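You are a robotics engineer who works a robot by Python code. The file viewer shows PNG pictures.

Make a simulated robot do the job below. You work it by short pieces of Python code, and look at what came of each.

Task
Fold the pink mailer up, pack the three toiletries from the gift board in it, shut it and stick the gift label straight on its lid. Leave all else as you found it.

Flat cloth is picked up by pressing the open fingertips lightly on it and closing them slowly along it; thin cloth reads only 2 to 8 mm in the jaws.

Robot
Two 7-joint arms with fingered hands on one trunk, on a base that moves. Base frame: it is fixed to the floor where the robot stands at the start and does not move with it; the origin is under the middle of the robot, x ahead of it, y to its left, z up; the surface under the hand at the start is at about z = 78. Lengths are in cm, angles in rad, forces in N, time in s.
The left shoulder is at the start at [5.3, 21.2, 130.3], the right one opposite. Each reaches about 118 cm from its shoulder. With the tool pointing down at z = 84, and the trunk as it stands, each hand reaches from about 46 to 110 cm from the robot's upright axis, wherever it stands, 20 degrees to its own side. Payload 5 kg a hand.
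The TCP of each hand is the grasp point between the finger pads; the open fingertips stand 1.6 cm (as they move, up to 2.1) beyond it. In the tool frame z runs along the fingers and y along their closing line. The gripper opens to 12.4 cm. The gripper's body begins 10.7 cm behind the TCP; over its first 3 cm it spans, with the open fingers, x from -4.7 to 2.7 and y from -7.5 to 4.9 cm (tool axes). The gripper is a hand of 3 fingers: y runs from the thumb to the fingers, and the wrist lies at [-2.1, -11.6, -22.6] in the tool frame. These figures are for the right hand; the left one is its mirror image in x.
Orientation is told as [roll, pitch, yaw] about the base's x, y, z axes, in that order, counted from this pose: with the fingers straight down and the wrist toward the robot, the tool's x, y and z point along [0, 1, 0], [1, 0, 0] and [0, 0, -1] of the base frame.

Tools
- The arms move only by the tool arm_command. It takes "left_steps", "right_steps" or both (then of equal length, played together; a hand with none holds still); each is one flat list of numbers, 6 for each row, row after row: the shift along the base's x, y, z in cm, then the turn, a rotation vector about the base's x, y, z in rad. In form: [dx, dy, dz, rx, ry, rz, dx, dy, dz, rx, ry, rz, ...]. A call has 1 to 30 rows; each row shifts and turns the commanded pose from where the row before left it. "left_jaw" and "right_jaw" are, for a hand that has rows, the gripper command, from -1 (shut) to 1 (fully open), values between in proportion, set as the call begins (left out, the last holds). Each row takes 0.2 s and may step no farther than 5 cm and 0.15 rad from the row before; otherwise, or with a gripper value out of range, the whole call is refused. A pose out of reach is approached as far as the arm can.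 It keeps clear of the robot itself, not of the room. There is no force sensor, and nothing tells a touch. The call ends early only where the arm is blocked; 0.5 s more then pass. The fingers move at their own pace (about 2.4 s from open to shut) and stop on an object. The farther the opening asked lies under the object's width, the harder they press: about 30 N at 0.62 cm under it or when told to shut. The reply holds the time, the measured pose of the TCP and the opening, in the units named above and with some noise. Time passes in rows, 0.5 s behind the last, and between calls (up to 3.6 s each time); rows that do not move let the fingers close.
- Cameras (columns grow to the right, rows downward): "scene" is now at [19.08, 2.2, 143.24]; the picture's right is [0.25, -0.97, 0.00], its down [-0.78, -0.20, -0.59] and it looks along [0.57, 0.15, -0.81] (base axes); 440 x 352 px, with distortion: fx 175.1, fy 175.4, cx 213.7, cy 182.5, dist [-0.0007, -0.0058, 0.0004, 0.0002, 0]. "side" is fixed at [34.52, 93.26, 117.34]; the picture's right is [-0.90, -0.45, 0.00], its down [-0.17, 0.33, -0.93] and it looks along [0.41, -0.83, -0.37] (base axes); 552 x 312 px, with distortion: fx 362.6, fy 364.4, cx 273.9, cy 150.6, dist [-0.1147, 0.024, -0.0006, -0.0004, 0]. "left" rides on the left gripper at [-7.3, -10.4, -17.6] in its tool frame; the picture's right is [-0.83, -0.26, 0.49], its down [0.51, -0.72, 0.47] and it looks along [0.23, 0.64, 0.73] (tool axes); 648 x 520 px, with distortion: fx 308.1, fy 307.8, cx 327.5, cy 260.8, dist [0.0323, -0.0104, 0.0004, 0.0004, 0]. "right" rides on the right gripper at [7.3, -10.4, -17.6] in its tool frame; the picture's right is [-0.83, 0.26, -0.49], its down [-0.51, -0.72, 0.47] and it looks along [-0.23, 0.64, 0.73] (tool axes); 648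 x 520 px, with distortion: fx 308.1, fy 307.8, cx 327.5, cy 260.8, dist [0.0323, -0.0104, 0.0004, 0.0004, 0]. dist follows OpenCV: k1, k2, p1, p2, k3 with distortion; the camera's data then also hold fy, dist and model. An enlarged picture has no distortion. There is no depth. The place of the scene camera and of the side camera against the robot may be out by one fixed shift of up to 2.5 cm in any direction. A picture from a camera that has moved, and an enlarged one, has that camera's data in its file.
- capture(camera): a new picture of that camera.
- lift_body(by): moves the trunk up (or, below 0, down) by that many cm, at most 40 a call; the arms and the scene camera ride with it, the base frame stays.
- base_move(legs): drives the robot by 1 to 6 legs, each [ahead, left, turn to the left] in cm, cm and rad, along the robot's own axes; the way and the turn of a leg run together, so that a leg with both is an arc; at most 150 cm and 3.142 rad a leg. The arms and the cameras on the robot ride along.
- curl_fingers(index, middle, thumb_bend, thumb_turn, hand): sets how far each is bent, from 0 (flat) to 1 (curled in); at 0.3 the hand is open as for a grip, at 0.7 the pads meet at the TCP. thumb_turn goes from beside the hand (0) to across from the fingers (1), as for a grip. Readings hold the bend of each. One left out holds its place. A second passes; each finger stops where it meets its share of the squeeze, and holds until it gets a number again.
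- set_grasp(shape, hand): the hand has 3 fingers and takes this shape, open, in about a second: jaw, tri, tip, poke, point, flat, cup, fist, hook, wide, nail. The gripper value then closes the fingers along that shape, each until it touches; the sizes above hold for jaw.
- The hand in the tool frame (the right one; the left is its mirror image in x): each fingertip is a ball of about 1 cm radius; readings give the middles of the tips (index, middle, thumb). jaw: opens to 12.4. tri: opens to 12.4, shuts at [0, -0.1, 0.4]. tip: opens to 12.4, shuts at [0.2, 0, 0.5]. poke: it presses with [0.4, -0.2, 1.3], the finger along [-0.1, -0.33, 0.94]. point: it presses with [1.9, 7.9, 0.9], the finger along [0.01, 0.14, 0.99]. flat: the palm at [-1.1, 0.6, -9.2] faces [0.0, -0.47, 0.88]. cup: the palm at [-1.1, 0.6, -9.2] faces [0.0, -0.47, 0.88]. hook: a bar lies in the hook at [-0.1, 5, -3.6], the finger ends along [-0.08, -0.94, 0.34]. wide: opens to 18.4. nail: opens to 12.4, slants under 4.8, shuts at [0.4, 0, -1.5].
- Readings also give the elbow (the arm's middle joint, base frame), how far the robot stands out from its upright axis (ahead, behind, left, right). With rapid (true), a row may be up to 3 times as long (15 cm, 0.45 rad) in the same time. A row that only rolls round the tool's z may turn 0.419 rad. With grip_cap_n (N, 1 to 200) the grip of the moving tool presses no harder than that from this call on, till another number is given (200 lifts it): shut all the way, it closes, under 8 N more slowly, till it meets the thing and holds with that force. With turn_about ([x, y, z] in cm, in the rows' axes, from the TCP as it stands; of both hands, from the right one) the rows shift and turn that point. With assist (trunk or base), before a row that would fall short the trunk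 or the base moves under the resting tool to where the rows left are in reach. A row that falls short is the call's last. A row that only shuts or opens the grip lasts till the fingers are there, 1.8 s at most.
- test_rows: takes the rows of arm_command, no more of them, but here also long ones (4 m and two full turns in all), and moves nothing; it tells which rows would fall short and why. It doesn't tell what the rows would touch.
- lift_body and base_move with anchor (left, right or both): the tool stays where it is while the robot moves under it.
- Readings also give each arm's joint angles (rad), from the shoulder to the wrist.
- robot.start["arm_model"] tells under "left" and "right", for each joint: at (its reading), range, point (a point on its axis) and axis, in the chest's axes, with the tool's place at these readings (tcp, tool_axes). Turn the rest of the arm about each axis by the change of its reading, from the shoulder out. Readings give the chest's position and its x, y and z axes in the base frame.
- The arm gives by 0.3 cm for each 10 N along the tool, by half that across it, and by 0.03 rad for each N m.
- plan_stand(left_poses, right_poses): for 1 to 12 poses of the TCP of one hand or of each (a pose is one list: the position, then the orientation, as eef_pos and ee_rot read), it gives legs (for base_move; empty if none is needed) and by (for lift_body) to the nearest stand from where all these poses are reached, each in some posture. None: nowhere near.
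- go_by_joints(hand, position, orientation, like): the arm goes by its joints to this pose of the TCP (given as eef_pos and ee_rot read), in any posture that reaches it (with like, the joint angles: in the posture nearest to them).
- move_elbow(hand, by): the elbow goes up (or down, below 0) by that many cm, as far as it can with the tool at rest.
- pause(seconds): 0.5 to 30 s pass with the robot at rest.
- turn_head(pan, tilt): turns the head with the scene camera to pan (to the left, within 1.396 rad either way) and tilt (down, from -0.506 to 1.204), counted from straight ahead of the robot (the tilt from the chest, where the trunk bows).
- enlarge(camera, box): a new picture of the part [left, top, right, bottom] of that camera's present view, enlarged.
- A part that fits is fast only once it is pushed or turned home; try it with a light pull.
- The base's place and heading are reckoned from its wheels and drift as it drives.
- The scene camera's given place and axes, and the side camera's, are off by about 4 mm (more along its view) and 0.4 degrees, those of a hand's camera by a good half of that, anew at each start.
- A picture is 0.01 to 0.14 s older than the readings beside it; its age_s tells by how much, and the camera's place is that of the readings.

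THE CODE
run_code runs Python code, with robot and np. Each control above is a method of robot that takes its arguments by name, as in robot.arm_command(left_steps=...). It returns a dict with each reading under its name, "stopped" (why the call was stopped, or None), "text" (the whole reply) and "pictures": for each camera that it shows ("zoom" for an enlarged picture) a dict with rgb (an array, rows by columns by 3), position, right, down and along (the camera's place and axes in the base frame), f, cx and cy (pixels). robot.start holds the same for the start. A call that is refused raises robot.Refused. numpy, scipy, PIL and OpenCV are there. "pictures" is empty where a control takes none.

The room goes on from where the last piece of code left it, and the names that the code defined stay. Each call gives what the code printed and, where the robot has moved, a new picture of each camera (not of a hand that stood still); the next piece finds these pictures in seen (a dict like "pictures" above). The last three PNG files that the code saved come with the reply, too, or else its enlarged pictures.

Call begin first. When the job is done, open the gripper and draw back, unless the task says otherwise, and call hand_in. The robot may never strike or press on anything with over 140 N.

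Request:
begin()

```text
The code runs in /workdir/runs/start0.
t: 0.0
left_eef_pos: [62.65, 29.07, 102.57]
left_ee_rot: [0.0, 0.001, 0.001]
left_gripper_width: 12.35
left_shape: jaw
left_bend: [0.3, 0.3, 0.3, 0.97]
left_fingertips: [[-0.9, 7.05, 0.35], [1.62, 7.08, 0.49], [-0.05, -7.21, 0.21]]
left_joint angles: [0.768, 0.735, -0.194, 2.229, 0.646, -1.728, 0.559]
left_elbow: [22.8, 52.84, 98.7]
right_eef_pos: [65.92, -21.33, 104.6]
right_ee_rot: [-0.001, -0.001, -0.001]
right_gripper_width: 12.33
right_shape: jaw
right_bend: [0.3, 0.3, 0.3, 0.97]
right_fingertips: [[0.84, 7.07, 0.5], [-1.65, 7.26, 0.47], [-0.01, -7.21, 0.2]]
right_joint angles: [0.85, 0.209, -0.075, 2.175, 0.213, -1.99, 0.197]
right_elbow: [30.32, -30.83, 90.61]
trunk travel left (down, up): [-49.1, 7.2]
robot x, y, heading: [-0.06, 0.21, -0.0]
stands out: [75.6, 26.0, 62.2, 37.9]
chest position: [3.37, 0.11, 131.06]
chest axes: [[0.9349, 0.0, -0.355], [0.0, 1.0, 0.0], [0.355, 0.0, 0.9349]]
head pan, tilt: [0.251, 0.944]
at 0 s; pictures: scene, right, left, side
```

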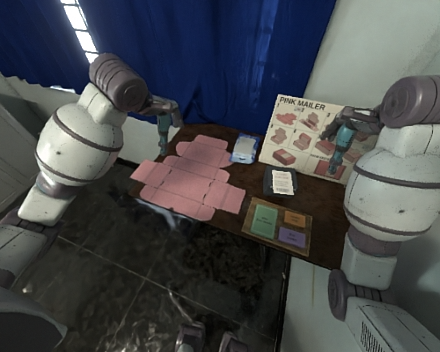

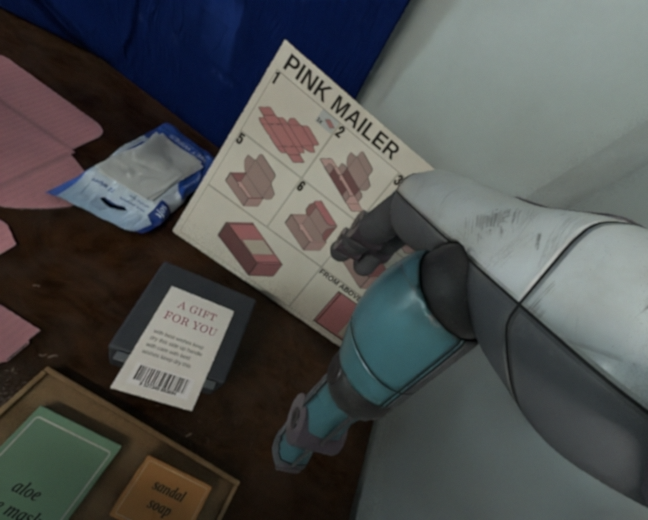

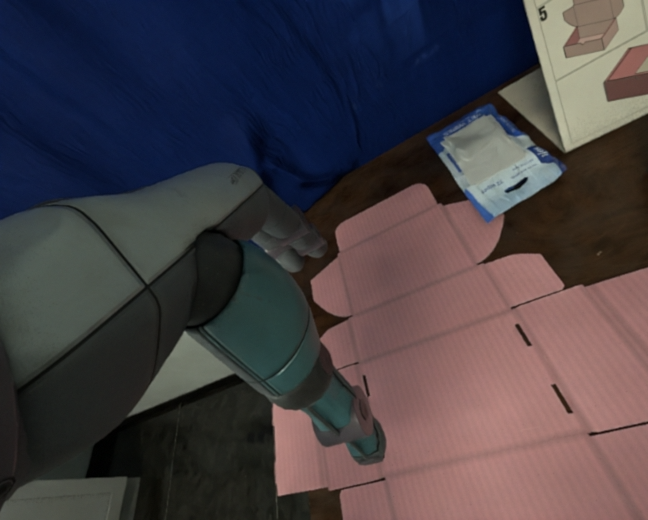

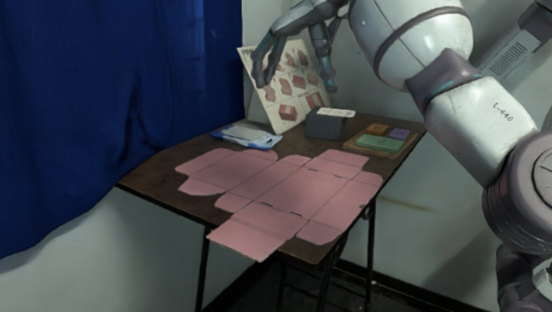

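```python
print(robot.start.keys())
from PIL import Image
import os
def save(p,name):
    Image.fromarray(np.asarray(p['rgb']).astype(np.uint8)).save(name)
r=robot.enlarge(camera='scene',box=[255,85,365,195]); save(r['pictures']['zoom'],'a.png')
print(r['text'])
r=robot.enlarge(camera='scene',box=[120,115,260,235]); save(r['pictures']['zoom'],'b.png')
r=robot.enlarge(camera='right',box=[160,30,440,340]); save(r['pictures']['zoom'],'c.png')
print(robot.start['arm_model'])
```

```text
dict_keys(['stopped', 'text', 't', 'left_eef_pos', 'left_ee_rot', 'left_gripper_width', 'left_shape', 'left_bend', 'left_fingertips', 'left_joint angles', 'left_elbow', 'right_eef_pos', 'right_ee_rot', 'right_gripper_width', 'right_shape', 'right_bend', 'right_fingertips', 'right_joint angles', 'right_elbow', 'trunk travel left (down, up)', 'robot x, y, heading', 'stands out', 'chest position', 'chest axes', 'head pan, tilt', 'pictures', 'arm_model'])
3.17 times; it has an f, cx and cy of its own
{'left': {'at': [0.76847, 0.73548, -0.19338, 2.22809, 0.64525, -1.72788, 0.55798], 'range': [[-1.15192, 2.96706], [-0.40143, 2.56563], [-2.56563, 2.56563], [0.03491, 2.51327], [-2.86234, 2.86234], [-2.00713, 2.00713], [-3.00197, 3.00197]], 'point': [[2.0, 12.79, 0.0], [2.0, 21.17, 0.0], [9.4, 30.8, -7.65], [29.51, 52.76, -23.39], [37.16, 46.97, -12.42], [46.62, 31.27, 11.37], [51.27, 31.27, 8.44]], 'axis': [[0.0, -1.0, 0.0], [0.719, 0.0, 0.695], [-0.5153, -0.671, 0.5331], [0.3194, -0.7276, -0.607], [-0.3147, 0.5228, -0.7923], [-0.2823, -0.8485, -0.4477], [-0.8459, 0.0, 0.5334]], 'slides': [False, False, False, False, False, False, False], 'tcp': [65.44, 29.14, -5.61], 'tool_axes': [[-0.0002, 1.0, -0.0002], [0.935, 0.0003, 0.3546], [0.3546, -0.0002, -0.935]]}, 'right': {'at': [0.85067, 0.20944, -0.07522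, 2.17381, 0.21276, -1.98933, 0.19687], 'range': [[-1.15192, 2.96706], [-0.40143, 2.56563], [-2.56563, 2.56563], [0.03491, 2.51327], [-2.86234, 2.86234], [-2.00713, 2.00713], [-3.00197, 3.00197]], 'point': [[2.0, -12.8, 0.0], [2.0, -21.17, 0.0], [12.55, -24.16, -9.26], [39.58, -30.86, -28.2], [45.02, -28.8, -14.83], [49.05, -23.44, 14.44], [53.7, -23.44, 11.51]], 'axis': [[0.0, -1.0, 0.0], [-0.6594, 0.0, -0.7518], [0.7353, -0.2079, -0.645], [-0.1063, -0.9754, 0.1932], [0.1342, 0.1785, 0.9748], [0.1041, -0.9807, 0.1653], [0.8459, -0.0001, -0.5334]], 'slides': [False, False, False, False, False, False, False], 'tcp': [67.87, -21.31, -2.54], 'tool_axes': [[0.0003, 1.0, 0.0003], [0.935, -0.0004, 0.3546], [0.3546, 0.0001, -0.935]]}}
at 0 s; pictures: a.png, b.png, c.png
```

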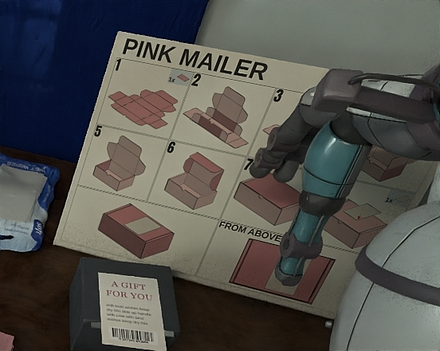

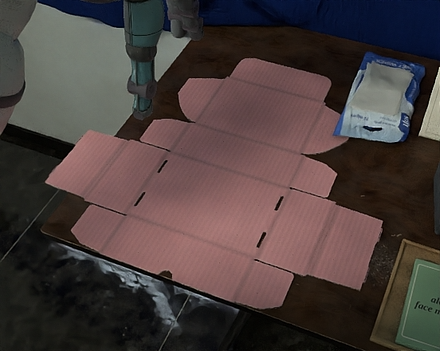

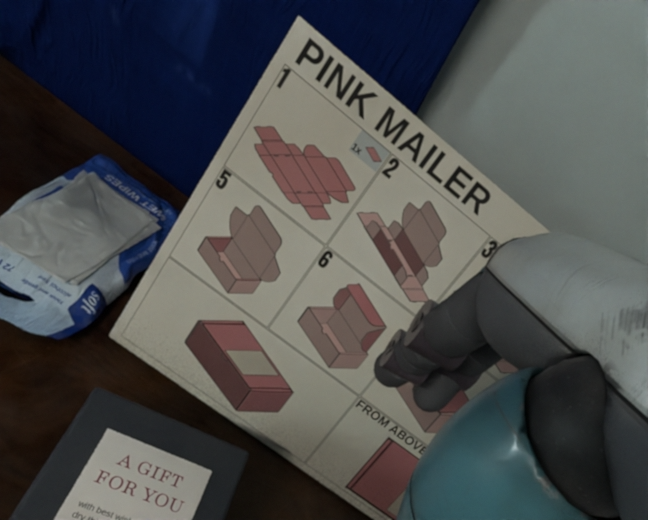

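```python
import numpy as np, cv2
from scipy.spatial.transform import Rotation as Rot
np.set_printoptions(precision=2,suppress=True,linewidth=150)
R0=np.array([[0,1,0],[1,0,0],[0,0,-1]],float).T
S={'r':robot.start}
def upd(r):
    if 'left_eef_pos' in r: S['r']=r
    if r.get('stopped'): print('STOPPED:',r['stopped'])
    return r
def rpy2R(rpy): return Rot.from_euler('xyz',rpy).as_matrix()@R0
def R2rpy(R): return Rot.from_matrix(R@R0.T).as_euler('xyz')
def pos(h): return np.array(S['r'][h+'_eef_pos'],float)
def ori(h): return rpy2R(S['r'][h+'_ee_rot'])
CMD={h:(pos(h),ori(h)) for h in ('left','right')}
def sync(h): CMD[h]=(pos(h),ori(h))
def st():
    r=S['r']
    for h in ('left','right'):
        print(h,pos(h),np.array(r[h+'_ee_rot']),'w',r[h+'_gripper_width'],r[h+'_shape'],'elb',r[h+'_elbow'],'q',r[h+'_joint angles'])
    print('t',r['t'],'base',r['robot x, y, heading'],'chest',r['chest position'])
def plan(p0,Rr0,p1,Rr1,step=3.0,astep=0.12,n=None):
    d=np.array(p1,float)-p0; rv=Rot.from_matrix(Rr1@Rr0.T).as_rotvec()
    if n is None: n=max(1,int(np.ceil(np.linalg.norm(d)/step)),int(np.ceil(np.linalg.norm(rv)/astep)))
    return [list(d/n)+list(rv/n) for _ in range(n)]
def send(rows,jaw=None,**kw):
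    # rows: dict hand-> list of rows
    n=max(len(v) for v in rows.values())
    for h in rows: rows[h]=list(rows[h])+[[0]*6]*(n-len(rows[h]))
    r=None
    for i in range(0,n,30):
        a={}
        for h in rows:
            a[h+'_steps']=[float(x) for row in rows[h][i:i+30] for x in row]
            if jaw and h in jaw and i==0: a[h+'_jaw']=float(jaw[h])
        r=upd(robot.arm_command(**a,**kw))
        if r.get('stopped'): break
    return r
def move(h,p=None,R=None,jaw=None,step=3.0,astep=0.12,**kw):
    p0,Rr0=CMD[h]
    p=p0 if p is None else np.array(p,float); R=Rr0 if R is None else R
    r=send({h:plan(p0,Rr0,p,R,step,astep)},None if jaw is None else {h:jaw},**kw)
    CMD[h]=(p,R)
    if r.get('stopped'): sync(h)
    e=pos(h)-p
    if np.linalg.norm(e)>0.4: print('err',h,e)
    return r
r=move('right',[52,-30,112])
print(r['text'])
r=robot.enlarge(camera='scene',box=[255,85,365,195]); save(r['pictures']['zoom'],'a.png')
```

```text
STOPPED: stopped in row 3 (right hand): the arm was blocked; the commanded pose is now the measured one
err right [12.3   9.31 -6.43]
t: 1.7
left_eef_pos: [62.73, 29.21, 102.56]
left_ee_rot: [0.0, 0.001, 0.001]
left_gripper_width: 12.35
left_shape: jaw
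left_bend: [0.3, 0.3, 0.3, 0.97]
left_fingertips: [[-0.9, 7.05, 0.35], [1.62, 7.08, 0.49], [-0.05, -7.21, 0.21]]
left_joint angles: [0.768, 0.735, -0.194, 2.227, 0.646, -1.728, 0.559]
left_elbow: [22.8, 52.84, 98.7]
right_eef_pos: [64.3, -20.69, 105.57]
right_ee_rot: [0.005, -0.004, 0.001]
right_gripper_width: 12.37
right_shape: jaw
right_bend: [0.3, 0.3, 0.3, 0.97]
right_fingertips: [[0.84, 7.07, 0.5], [-1.65, 7.26, 0.47], [-0.01, -7.21, 0.2]]
right_joint angles: [0.855, 0.262, -0.112, 2.217, 0.269, -2.012, 0.272]
right_elbow: [30.38, -33.13, 91.16]
right joints allow a turn about the tool's z of: [1.745, -4.014]
trunk travel left (down, up): [-49.2, 7.2]
robot x, y, heading: [-0.06, 0.21, -0.0]
stands out: [74.0, 26.0, 62.3, 40.4]
chest position: [3.36, 0.07, 131.04]
chest axes: [[0.935, -0.0003, -0.3547], [0.0001, 1.0, -0.0007], [0.3547, 0.0006, 0.935]]
head pan, tilt: [0.251, 0.944]
stopped in row 3 (right hand): the arm was blocked; the commanded pose is now the measured one
at 2 s; pictures: scene, right, side, a.png
```

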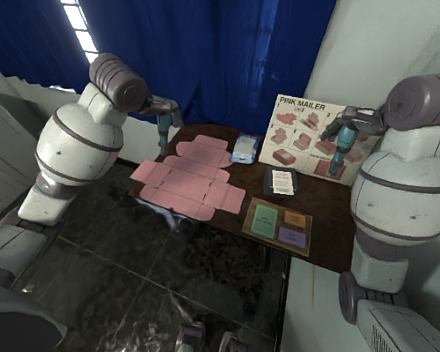

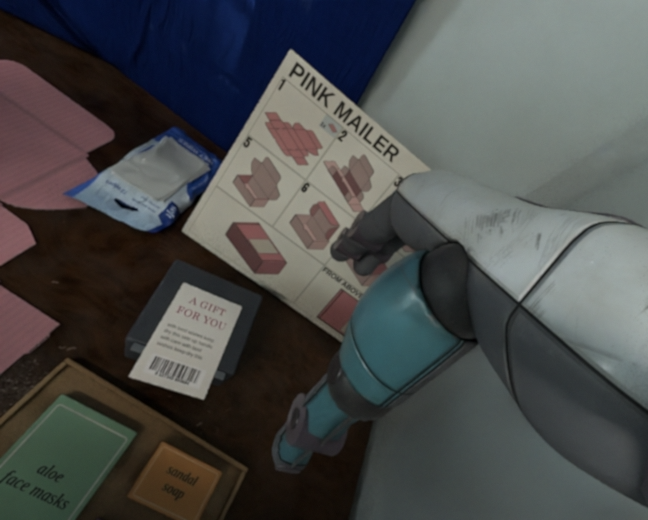

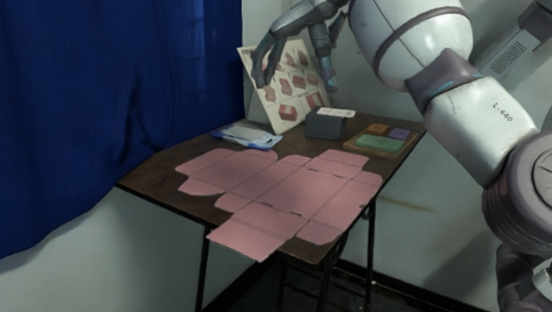

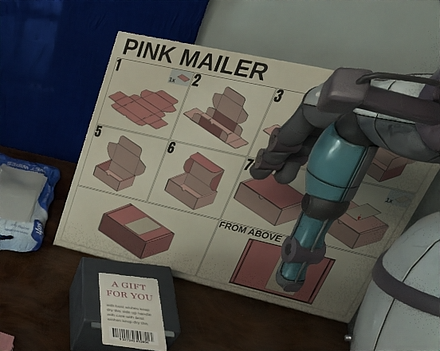

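```python
def cam_save(c,name):
    r=robot.capture(camera=c); p=r['pictures'][c]; save(p,name); return p
r=upd(robot.turn_head(pan=-0.9,tilt=0.6)); P1=r['pictures']['scene']; save(P1,'a.png')
print({k:v for k,v in P1.items() if k!='rgb'})
r=upd(robot.turn_head(pan=1.0,tilt=0.6)); P2=r['pictures']['scene']; save(P2,'b.png')
r=upd(robot.turn_head(pan=0.0,tilt=0.2)); P3=r['pictures']['scene']; save(P3,'c.png')
r=upd(robot.turn_head(pan=0.15,tilt=0.8))
```

```text
Traceback (most recent call last):
  File "code3", line 4, in <module>
    r=upd(robot.turn_head(pan=-0.9,tilt=0.6)); P1=r['pictures']['scene']; save(P1,'a.png')
                                                  ~~~~~~~~~~~~~^^^^^^^^^
KeyError: 'scene'
at 4 s; pictures: scene, side
```

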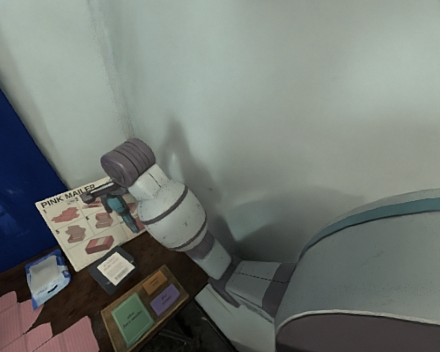

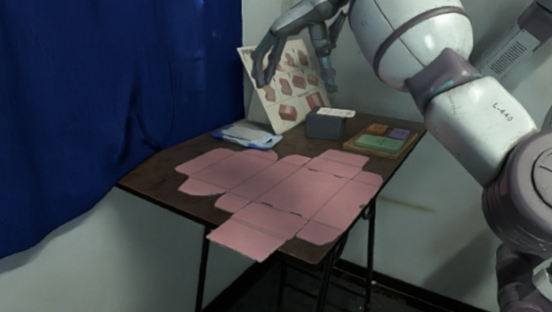

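```python
P1=cam_save('scene','a.png')
print({k:v for k,v in P1.items() if k!='rgb'})
r=upd(robot.turn_head(pan=-0.9,tilt=1.2)); P1b=cam_save('scene','a.png')
r=upd(robot.turn_head(pan=1.0,tilt=0.8)); P2=cam_save('scene','b.png')
r=upd(robot.turn_head(pan=0.0,tilt=0.3)); P3=cam_save('scene','c.png')
r=upd(robot.turn_head(pan=0.15,tilt=0.75))
for k,v in robot.start['pictures'].items(): print(k,{a:b for a,b in v.items() if a!='rgb'})
```

```text
{'position': array([ 17.34,  -8.63, 146.72]), 'right': array([-0.78, -0.62,  0.  ]), 'down': array([-0.35,  0.44, -0.83]), 'along': array([ 0.51, -0.65, -0.56]), 'f': 175.1, 'cx': 213.7, 'cy': 182.5, 'fy': 175.4, 'dist': array([-0.  , -0.01,  0.  ,  0.  ,  0.  ]), 'model': 'radial', 'age_s': 0.054}
scene {'position': array([ 19.08,   2.2 , 143.24]), 'right': array([ 0.25, -0.97,  0.  ]), 'down': array([-0.78, -0.2 , -0.59]), 'along': array([ 0.57,  0.15, -0.81]), 'f': 175.1, 'cx': 213.7, 'cy': 182.5, 'fy': 175.4, 'dist': array([-0.  , -0.01,  0.  ,  0.  ,  0.  ]), 'model': 'radial', 'age_s': 0.041}
right {'position': array([ 55.56, -14.12, 122.1 ]), 'right': array([ 0.26, -0.83,  0.49]), 'down': array([-0.72, -0.5 , -0.47]), 'along': array([ 0.64, -0.23, -0.73]), 'f': 308.1, 'cx': 327.5, 'cy': 260.8, 'fy': 307.8, 'dist': array([ 0.03, -0.01,  0.  ,  0.  ,  0.  ]), 'model': 'radial', 'age_s': 0.032}
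left {'position': array([ 52.12,  21.85, 120.14]), 'right': array([-0.26, -0.83, -0.49]), 'down': array([-0.72,  0.51, -0.47]), 'along': array([ 0.64,  0.23, -0.73]), 'f': 308.1, 'cx': 327.5, 'cy': 260.8, 'fy': 307.8, 'dist': array([ 0.03, -0.01,  0.  ,  0.  ,  0.  ]), 'model': 'radial', 'age_s': 0.052}
side {'position': array([ 34.52,  93.26, 117.34]), 'right': array([-0.9 , -0.45,  0.  ]), 'down': array([-0.17,  0.33, -0.93]), 'along': array([ 0.41, -0.83, -0.37]), 'f': 362.6, 'cx': 273.9, 'cy': 150.6, 'fy': 364.4, 'dist': array([-0.11,  0.02, -0.  , -0.  ,  0.  ]), 'model': 'radial', 'age_s': 0.059}
at 10 s; pictures: scene, side, a.png, b.png, c.png
```

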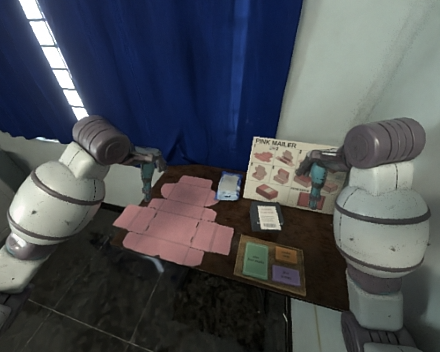

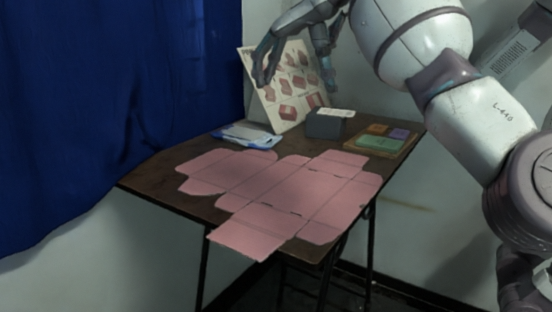

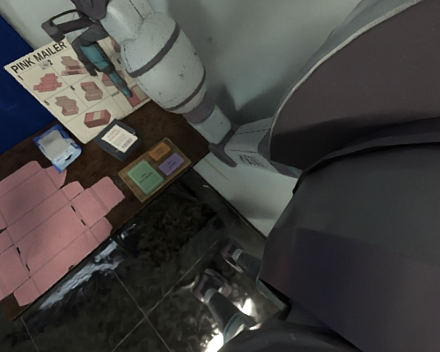

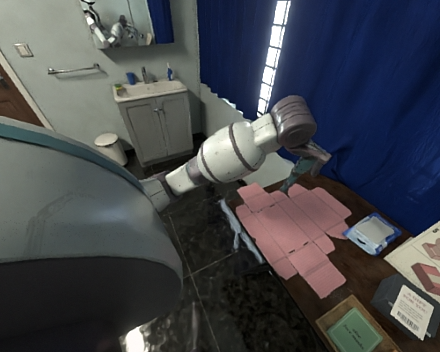

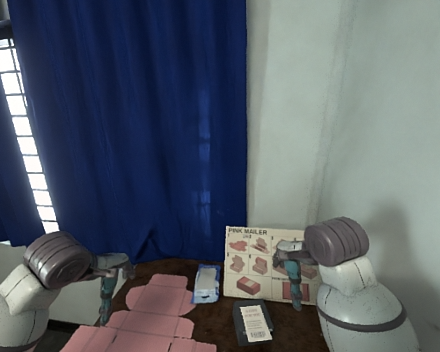

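```python
def Kd(p):
    K=np.array([[p['f'],0,p['cx']],[0,p.get('fy',p['f']),p['cy']],[0,0,1]],float)
    d=np.array(p['dist'],float) if p.get('dist') is not None else np.zeros(5)
    return K,d
def Rc(p): return np.array([p['right'],p['down'],p['along']],float)
def ray(p,u,v):
    K,d=Kd(p); x=cv2.undistortPoints(np.array([[[u,v]]],float),K,d)[0,0]
    w=Rc(p).T@np.array([x[0],x[1],1]); return np.array(p['position'],float),w/np.linalg.norm(w)
def onz(p,u,v,z=78):
    o,w=ray(p,u,v); return o+w*(z-o[2])/w[2]
def onplane(p,u,v,n,c):
    o,w=ray(p,u,v); n=np.array(n,float); return o+w*((np.array(c)-o)@n)/(w@n)
def proj(p,X):
    X=np.asarray(X,float); sh=X.shape[:-1]
    K,d=Kd(p); c=(X.reshape(-1,3)-p['position'])@Rc(p).T
    x=c[:,0]/c[:,2]; y=c[:,1]/c[:,2]; r2=x*x+y*y
    f=1+d[0]*r2+d[1]*r2**2+d[4]*r2**3
    xd=x*f+2*d[2]*x*y+d[3]*(r2+2*x*x); yd=y*f+d[2]*(r2+2*y*y)+2*d[3]*x*y
    uv=np.stack([K[0,0]*xd+K[0,2],K[1,1]*yd+K[1,2]],1); uv[(c[:,2]<=0)|(r2>4)]=-1e4
    return uv.reshape(sh+(2,))
def tri(obs):
    A=np.zeros((3,3));b=np.zeros(3);rs=[]
    for p,u,v in obs:
        o,w=ray(p,u,v); M=np.eye(3)-np.outer(w,w); A+=M;b+=M@o;rs.append((o,M))
    X=np.linalg.solve(A,b); return X,[round(float(np.linalg.norm(M@(X-o))),2) for o,M in rs]
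def topdown(p,name,xr=(35,105),yr=(-45,55),z=78,s=10,grid=5,gain=1.3):
    xs=np.arange(xr[1],xr[0],-1/s); ys=np.arange(yr[1],yr[0],-1/s)
    X,Y=np.meshgrid(xs,ys,indexing='ij'); uv=proj(p,np.stack([X,Y,np.full_like(X,z)],-1)).astype(np.float32)
    im=cv2.remap(np.asarray(p['rgb']).astype(np.uint8),uv[...,0],uv[...,1],cv2.INTER_CUBIC)
    im=np.clip(im.astype(float)*gain,0,255).astype(np.uint8)
    if grid:
        ov=im.copy()
        for x in range(int(np.ceil(xr[0]/grid))*grid,int(xr[1])+1,grid):
            v=int(round((xr[1]-x)*s)); cv2.line(ov,(0,v),(im.shape[1],v),(255,255,0),1); cv2.putText(im,str(x),(2,v-2),0,0.4,(255,255,0),1);cv2.putText(ov,str(x),(2,v-2),0,0.4,(255,255,0),1)
        for y in range(int(np.ceil(yr[0]/grid))*grid,int(yr[1])+1,grid):
            u=int(round((yr[1]-y)*s)); cv2.line(ov,(u,0),(u,im.shape[0]),(255,255,0),1); cv2.putText(im,str(y),(u+2,12),0,0.4,(255,255,0),1);cv2.putText(ov,str(y),(u+2,12),0,0.4,(255,255,0),1)
        im=cv2.addWeighted(im,0.75,ov,0.25,0)
    if name: Image.fromarray(im).save(name)
    return im
def zoom(c,box,name=None):
    p=robot.enlarge(camera=c,box=[int(b) for b in box])['pictures']['zoom']
    if name: save(p,name)
    return p
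Z=zoom('scene',[100,110,360,318])
topdown(Z,'a.png')
topdown(robot.start['pictures']['left'],'b.png')
topdown(robot.start['pictures']['side'],'c.png')
```

```text
at 10 s; pictures: a.png, b.png, c.png
```

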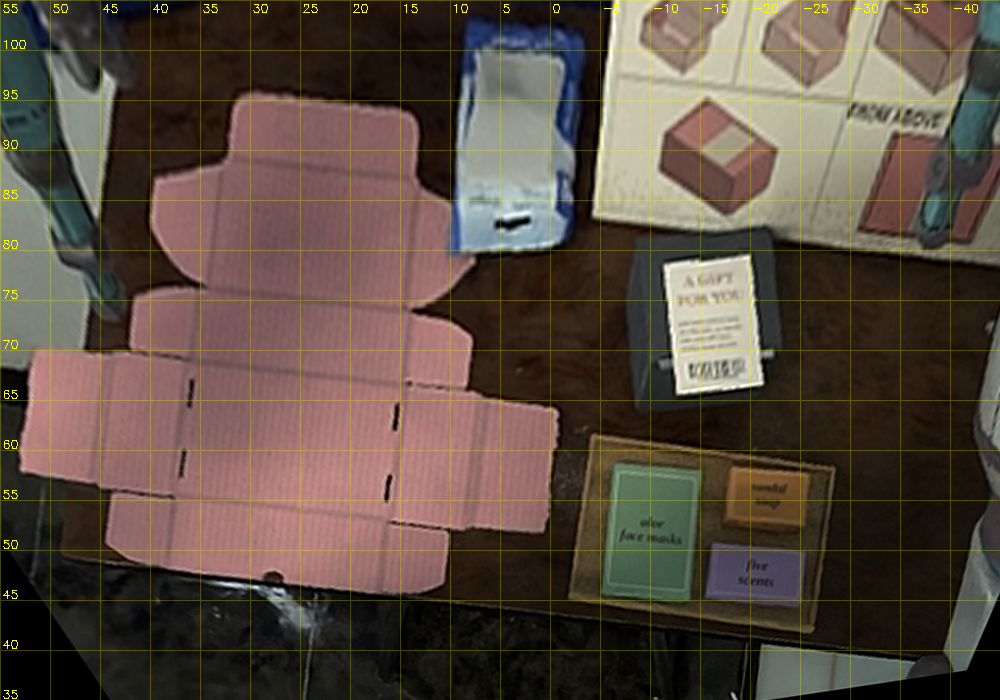

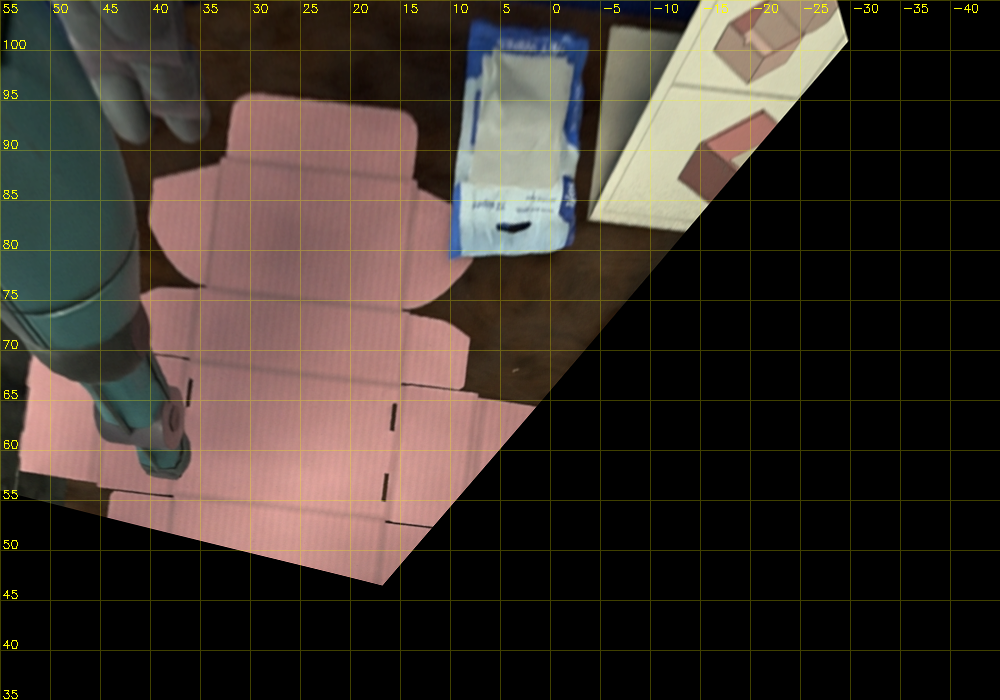

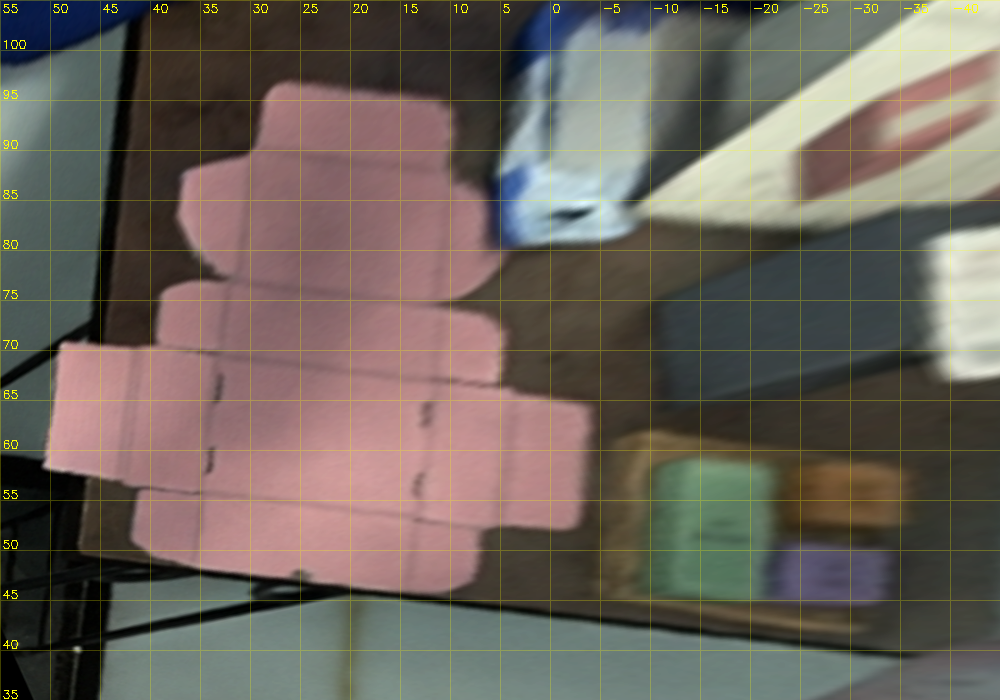

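```python
r=upd(robot.base_move(legs=[[-6,14,0]]))
print(r['text'])
sync('left');sync('right')
```

```text
t: 12.5
left_eef_pos: [56.89, 43.16, 102.64]
left_ee_rot: [-0.002, 0.001, -0.003]
left_gripper_width: 12.35
left_shape: jaw
left_bend: [0.3, 0.3, 0.3, 0.97]
left_fingertips: [[-0.9, 7.05, 0.35], [1.62, 7.08, 0.49], [-0.05, -7.21, 0.21]]
left_joint angles: [0.768, 0.735, -0.194, 2.229, 0.644, -1.728, 0.559]
left_elbow: [17.17, 66.61, 98.64]
right_eef_pos: [58.52, -6.85, 105.55]
right_ee_rot: [0.003, -0.003, -0.001]
right_gripper_width: 12.37
right_shape: jaw
right_bend: [0.3, 0.3, 0.3, 0.97]
right_fingertips: [[0.84, 7.07, 0.5], [-1.65, 7.26, 0.47], [-0.01, -7.21, 0.2]]
right_joint angles: [0.853, 0.26, -0.11, 2.217, 0.269, -2.012, 0.272]
right_elbow: [24.44, -19.11, 91.17]
trunk travel left (down, up): [-49.2, 7.2]
robot x, y, heading: [-6.12, 13.87, -0.004]
stands out: [74.0, 26.0, 62.3, 40.4]
chest position: [-2.36, 14.14, 131.08]
chest axes: [[0.9351, -0.0033, -0.3545], [0.0032, 1.0, -0.0008], [0.3545, -0.0004, 0.9351]]
head pan, tilt: [0.148, 0.749]
at 12 s; pictures: scene, right, left, side
```

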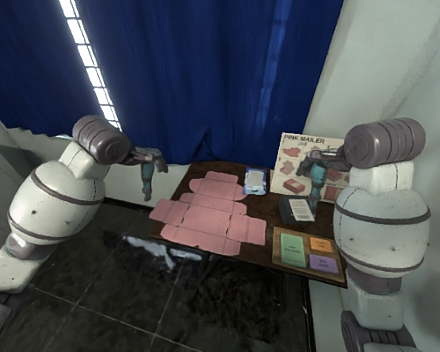

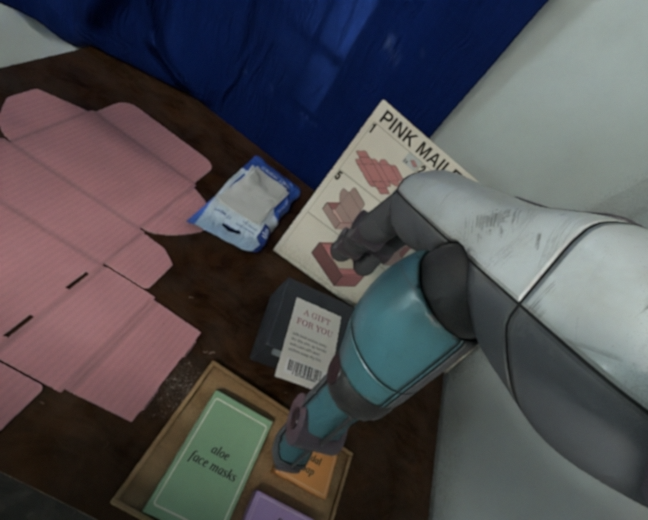

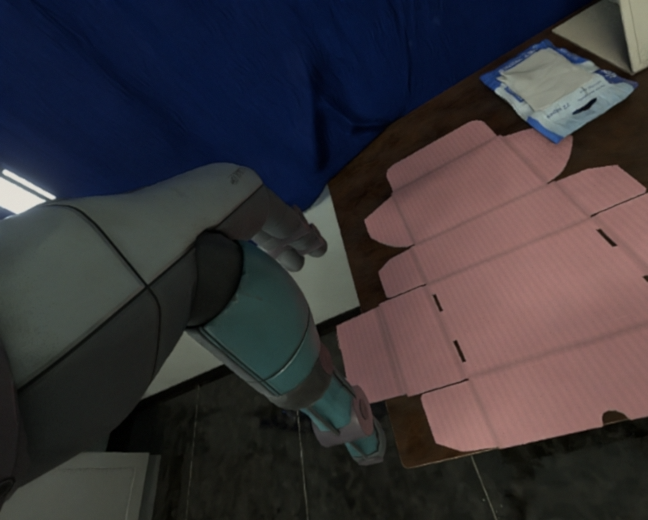

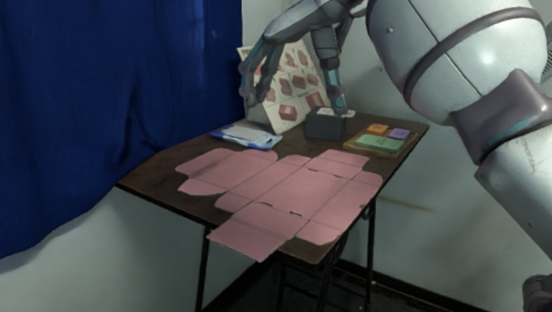

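```python
R=rpy2R([0,-0.25,-0.65])
rows=plan(*CMD['right'],[68,-12,104],R)
print(robot.test_rows(right_steps=[x for r in rows for x in r])['text'])
r=move('right',[68,-12,104],R)
st()
```

```text
every row is in reach
right fingertips at the last pose, as now bent (base frame): [[74.1, -15.6, 105.3], [72.7, -17.7, 105.3], [62.5, -7.9, 102.0]]
left [ 57.01  42.95 102.5 ] [-0.  0. -0.] w 12.35 jaw elb [17.17, 66.61, 98.64] q [0.77, 0.735, -0.194, 2.229, 0.644, -1.728, 0.559]
right [ 68.07 -12.04 104.06] [ 0.   -0.25 -0.65] w 12.37 jaw elb [25.4, -17.13, 91.51] q [0.88, 0.229, -0.25, 2.035, -0.33, -1.848, 0.661]
t 14.1 base [-6.12, 13.88, -0.004] chest [-2.47, 14.0, 131.05]
at 14 s; pictures: scene, right, side
```

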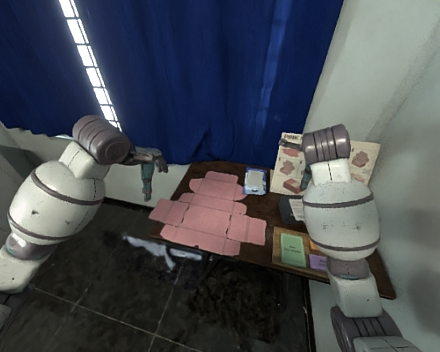

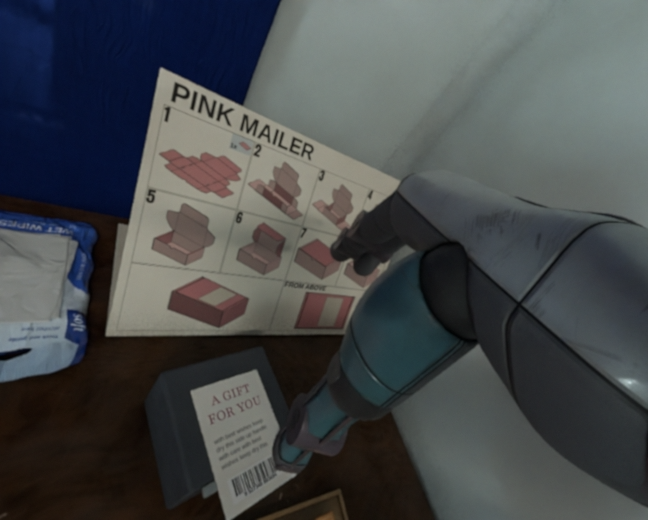

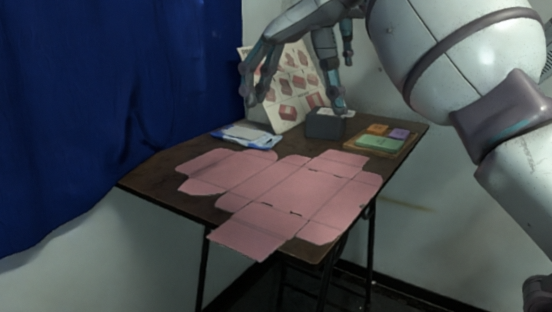

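```python
r=move('right',[66,-17,103],rpy2R([0,-0.25,-0.95]))
st()
Zc=zoom('right',[0,20,400,340],'a.png')
```

```text
left [ 56.97  42.96 102.52] [-0.  0. -0.] w 12.35 jaw elb [17.17, 66.61, 98.64] q [0.768, 0.735, -0.194, 2.227, 0.644, -1.728, 0.559]
right [ 65.99 -17.1  103.03] [-0.   -0.25 -0.95] w 12.37 jaw elb [25.2, -17.32, 91.39] q [0.871, 0.232, -0.232, 2.002, -0.508, -1.962, 0.796]
t 15.3 base [-6.12, 13.88, -0.004] chest [-2.43, 14.02, 131.15]
at 15 s; pictures: scene, right, side, a.png
```

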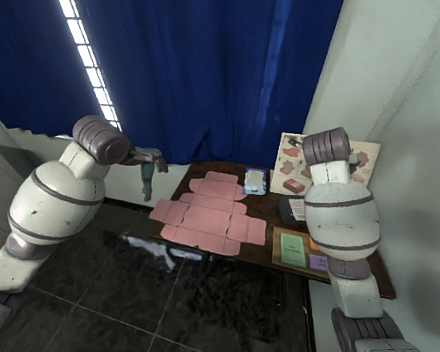

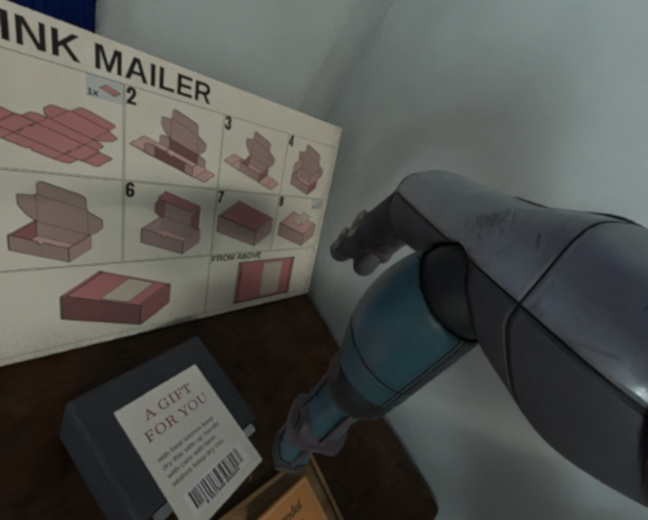

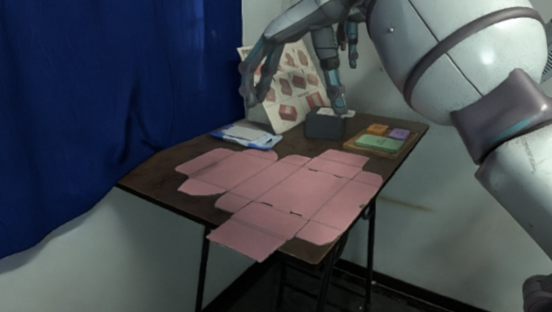

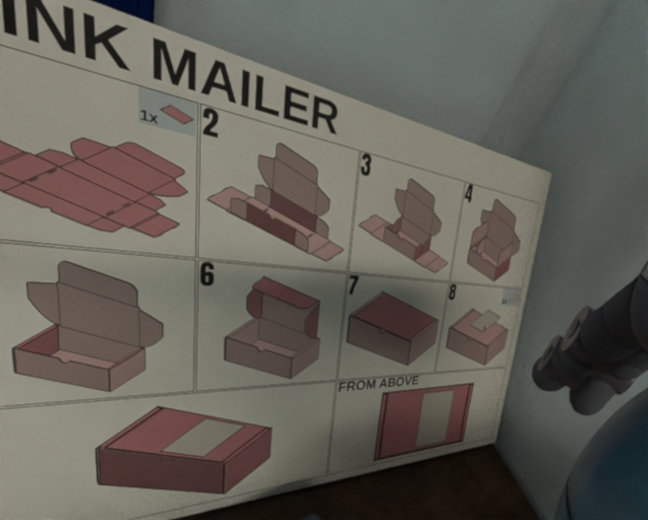

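```python
def bright(p,name,g=1.6):
    Image.fromarray(np.clip(np.asarray(p['rgb']).astype(float)*g,0,255).astype(np.uint8)).save(name)
bright(zoom('right',[120,85,260,197]),'a.png')
bright(zoom('right',[215,110,345,214]),'b.png')
bright(zoom('right',[195,190,345,310]),'c.png')
```

```text
at 15 s; pictures: a.png, b.png, c.png
```

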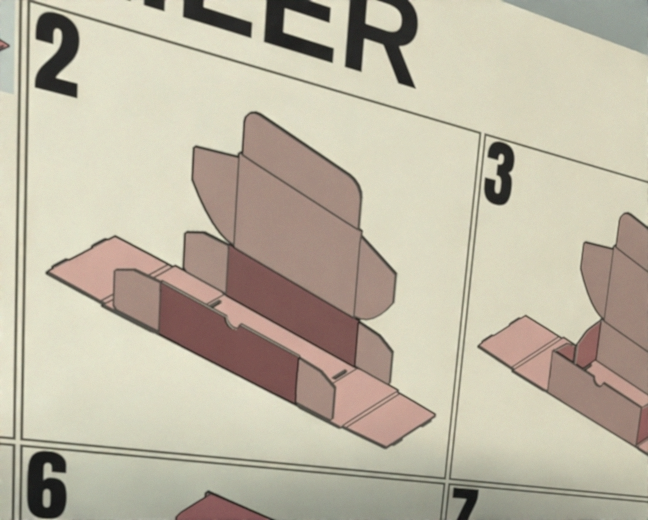

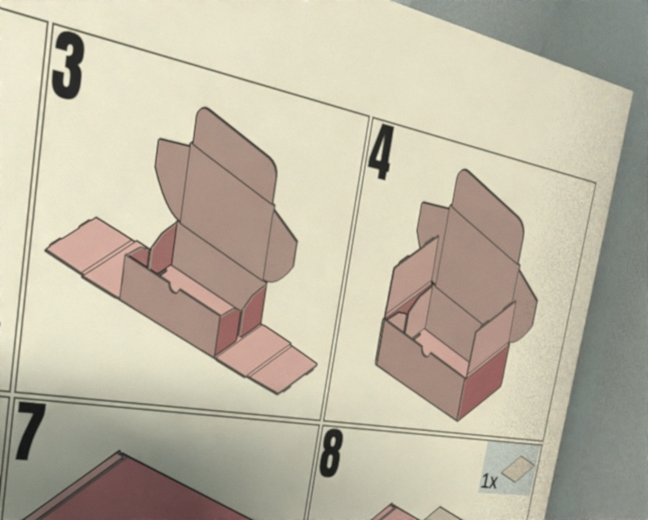

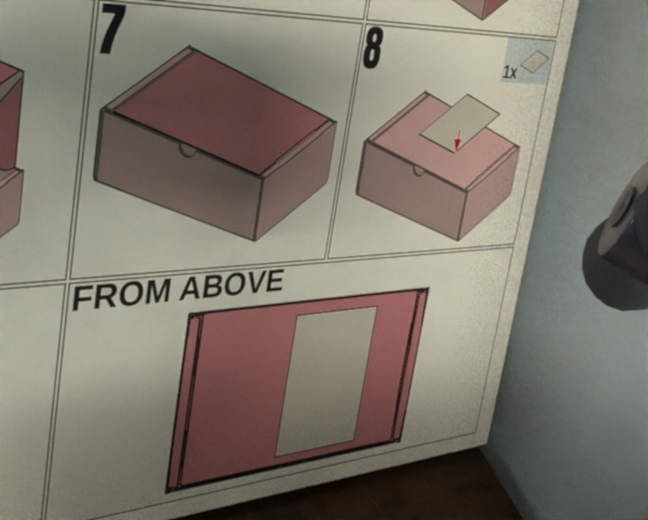

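```python
bright(zoom('right',[0,165,125,265]),'a.png')
bright(zoom('right',[115,170,235,266]),'b.png')
bright(zoom('right',[45,245,185,357]),'c.png')
```

```text
at 15 s; pictures: a.png, b.png, c.png
```

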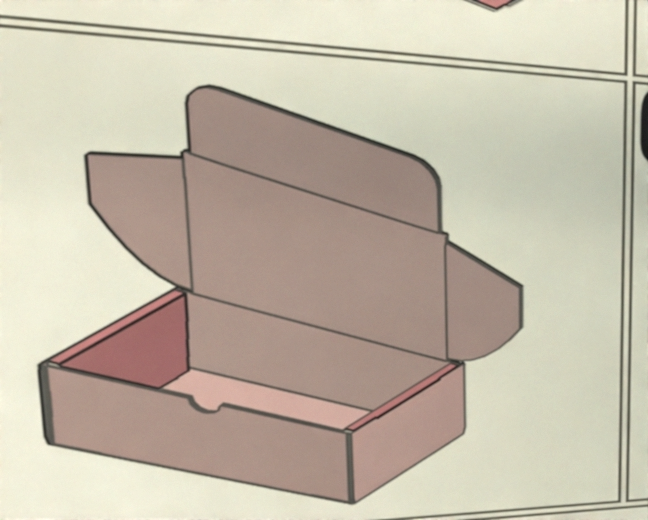

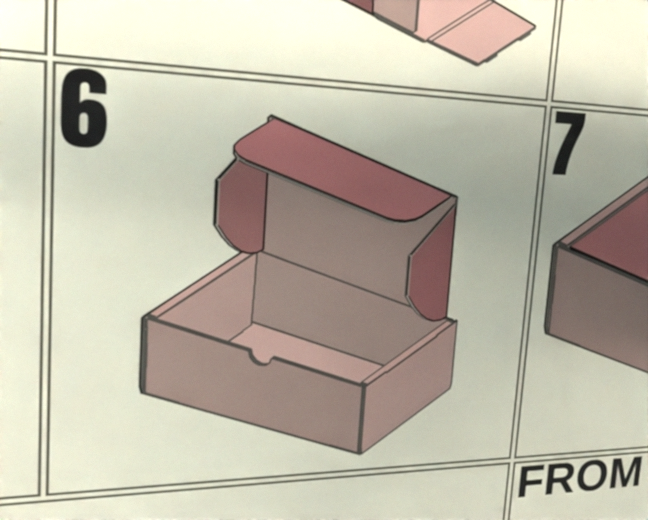

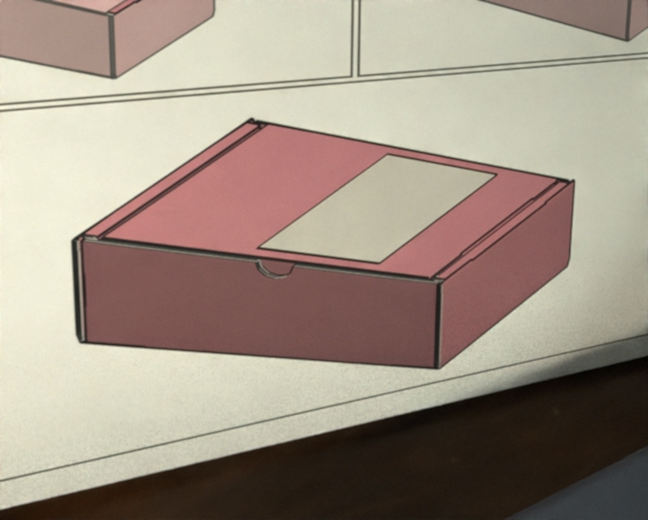

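```python
Zabove=zoom('right',[195,230,325,334])
Pboard=robot.capture(camera='right')['pictures']['right']
r=move('right',[66,-10,103],rpy2R([0,-0.25,-0.1]))
r=move('left',[66,44,103],rpy2R([0,-0.25,0.1]))
r=upd(robot.base_move(legs=[[-1,19,-0.108]]))
sync('left');sync('right')
r=upd(robot.turn_head(pan=0,tilt=0.8))
st()
```

```text
left [ 68.62  54.72 103.07] [ 0.   -0.25 -0.01] w 12.35 jaw elb [23.49, 80.12, 97.21] q [0.784, 0.675, -0.243, 2.131, 0.377, -1.497, 0.585]
right [ 63.18   1.14 103.  ] [-0.   -0.25 -0.2 ] w 12.37 jaw elb [16.84, -6.78, 90.43] q [0.773, 0.346, -0.15, 2.142, 0.157, -1.621, 0.363]
t 21.8 base [-5.45, 32.6, -0.112] chest [-2.35, 32.24, 130.94]
at 22 s; pictures: scene, right, left, side, 034_zoom.png
```

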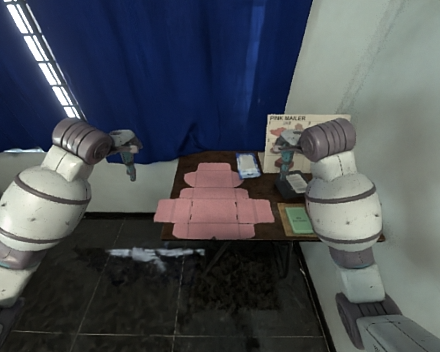

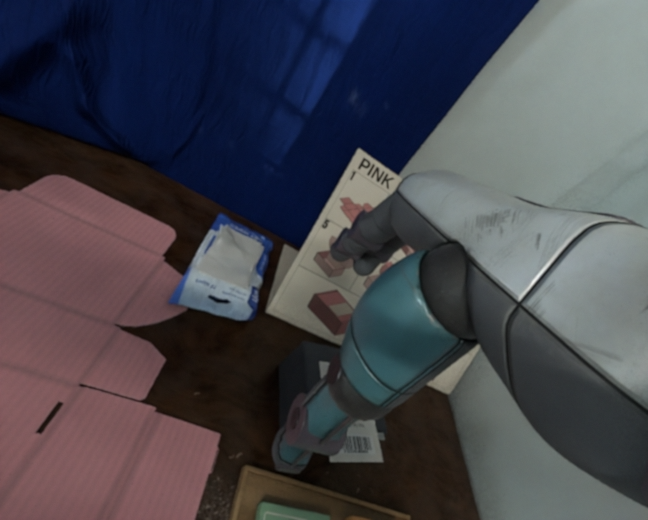

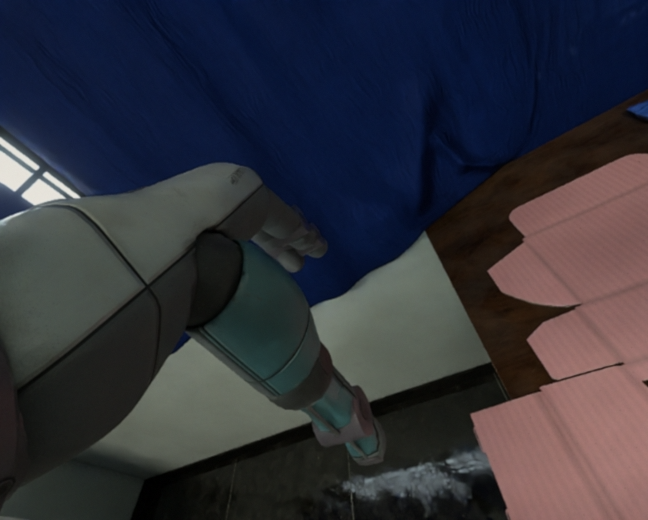

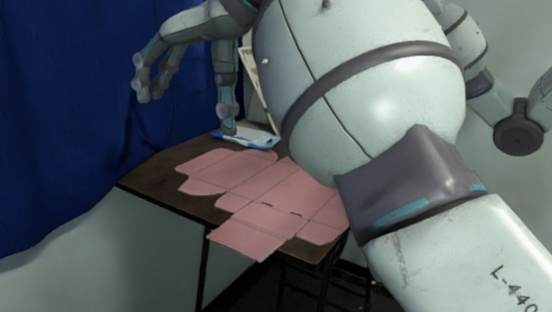

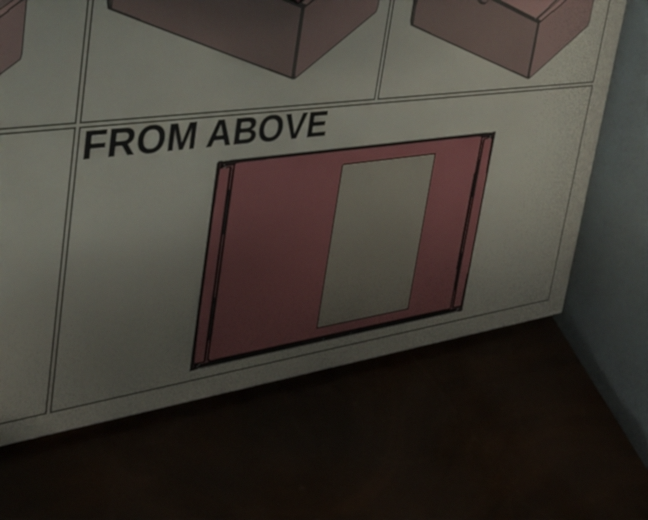

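```python
TH=-0.112; WO=np.array([-5.45,32.6,0]); WR=Rot.from_euler('z',TH).as_matrix()
def toW(p): return (np.array(p,float)-WO)@WR
def toB(p): return np.array(p,float)@WR.T+WO
def pos(h): return toW(S['r'][h+'_eef_pos'])
def ori(h): return WR.T@rpy2R(S['r'][h+'_ee_rot'])
def picW(p):
    q=dict(p); q['position']=toW(p['position'])
    for k in('right','down','along'): q[k]=np.array(p[k],float)@WR
    return q
def rowsB(rows): return [float(x) for r in rows for x in list(WR@np.array(r[:3],float))+list(WR@np.array(r[3:],float))]
def send(rows,jaw=None,**kw):
    n=max(len(v) for v in rows.values())
    for h in rows: rows[h]=list(rows[h])+[[0]*6]*(n-len(rows[h]))
    r=None
    for i in range(0,n,30):
        a={}
        for h in rows:
            a[h+'_steps']=rowsB(rows[h][i:i+30])
            if jaw and h in jaw and i==0: a[h+'_jaw']=float(jaw[h])
        r=upd(robot.arm_command(**a,**kw))
        if r.get('stopped'): break
    return r
def tips(h): return pos(h)+np.array(S['r'][h+'_fingertips'])@ori(h).T
def st():
    r=S['r']
    for h in ('left','right'):
        print(h,pos(h),R2rpy(ori(h)),'w',r[h+'_gripper_width'],r[h+'_shape'],'bend',r[h+'_bend'],'elb',toW(r[h+'_elbow']),'q',np.array(r[h+'_joint angles']),'\n   tips',tips(h).round(2).tolist())
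    print('t',r['t'],'base',r['robot x, y, heading'],'chest',toW(r['chest position']))
def cap(c): return picW(robot.capture(camera=c)['pictures'][c])
def zoom(c,box,name=None,g=1.3):
    p=picW(robot.enlarge(camera=c,box=[int(b) for b in box])['pictures']['zoom'])
    if name: bright(p,name,g)
    return p
def move2(pl=None,Rl=None,pr=None,Rr=None,jaw=None,step=3.0,astep=0.12,**kw):
    T={'left':(CMD['left'][0] if pl is None else np.array(pl,float),CMD['left'][1] if Rl is None else Rl),'right':(CMD['right'][0] if pr is None else np.array(pr,float),CMD['right'][1] if Rr is None else Rr)}
    n=max(len(plan(*CMD[h],*T[h],step,astep)) for h in T)
    r=send({h:plan(*CMD[h],*T[h],n=n) for h in T},jaw,**kw)
    for h in T:
        CMD[h]=T[h]
        if r.get('stopped'): sync(h)
        e=pos(h)-T[h][0]
        if np.linalg.norm(e)>0.4: print('err',h,e)
    return r
sync('left');sync('right')
move2([66,16,101],rpy2R([0,0,0]),[70,-18,101],rpy2R([0,0,0]))
st()
PL=cap('left');PR=cap('right');PS=zoom('scene',[140,130,300,258])
for p,n in((PL,'a.png'),(PR,'b.png'),(PS,'c.png')): topdown(p,n,xr=(45,110),yr=(-35,35),s=14)
```

```text
left [ 65.97  16.02 100.87] [ 0. -0. -0.] w 12.35 jaw bend [0.3, 0.3, 0.3, 0.97] elb [30.14 42.57 95.46] q [ 0.92  0.49 -0.44  2.15  0.41 -1.82  0.63] 
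   tips [[73.02, 15.13, 100.54], [73.23, 17.58, 100.44], [58.76, 15.97, 100.63]]
right [ 69.91 -17.95 101.08] [-0.  0. -0.] w 12.37 jaw bend [0.3, 0.3, 0.3, 0.97] elb [ 30.82 -33.68  91.87] q [ 0.87  0.28 -0.22  2.06  0.25 -1.85  0.34] 
   tips [[76.98, -17.12, 100.58], [77.17, -19.61, 100.61], [62.7, -17.95, 100.88]]
t 23.5 base [-5.45, 32.6, -0.112] chest [  3.13  -0.06 130.94]
at 23 s; pictures: scene, right, left, side, a.png, b.png, c.png
```

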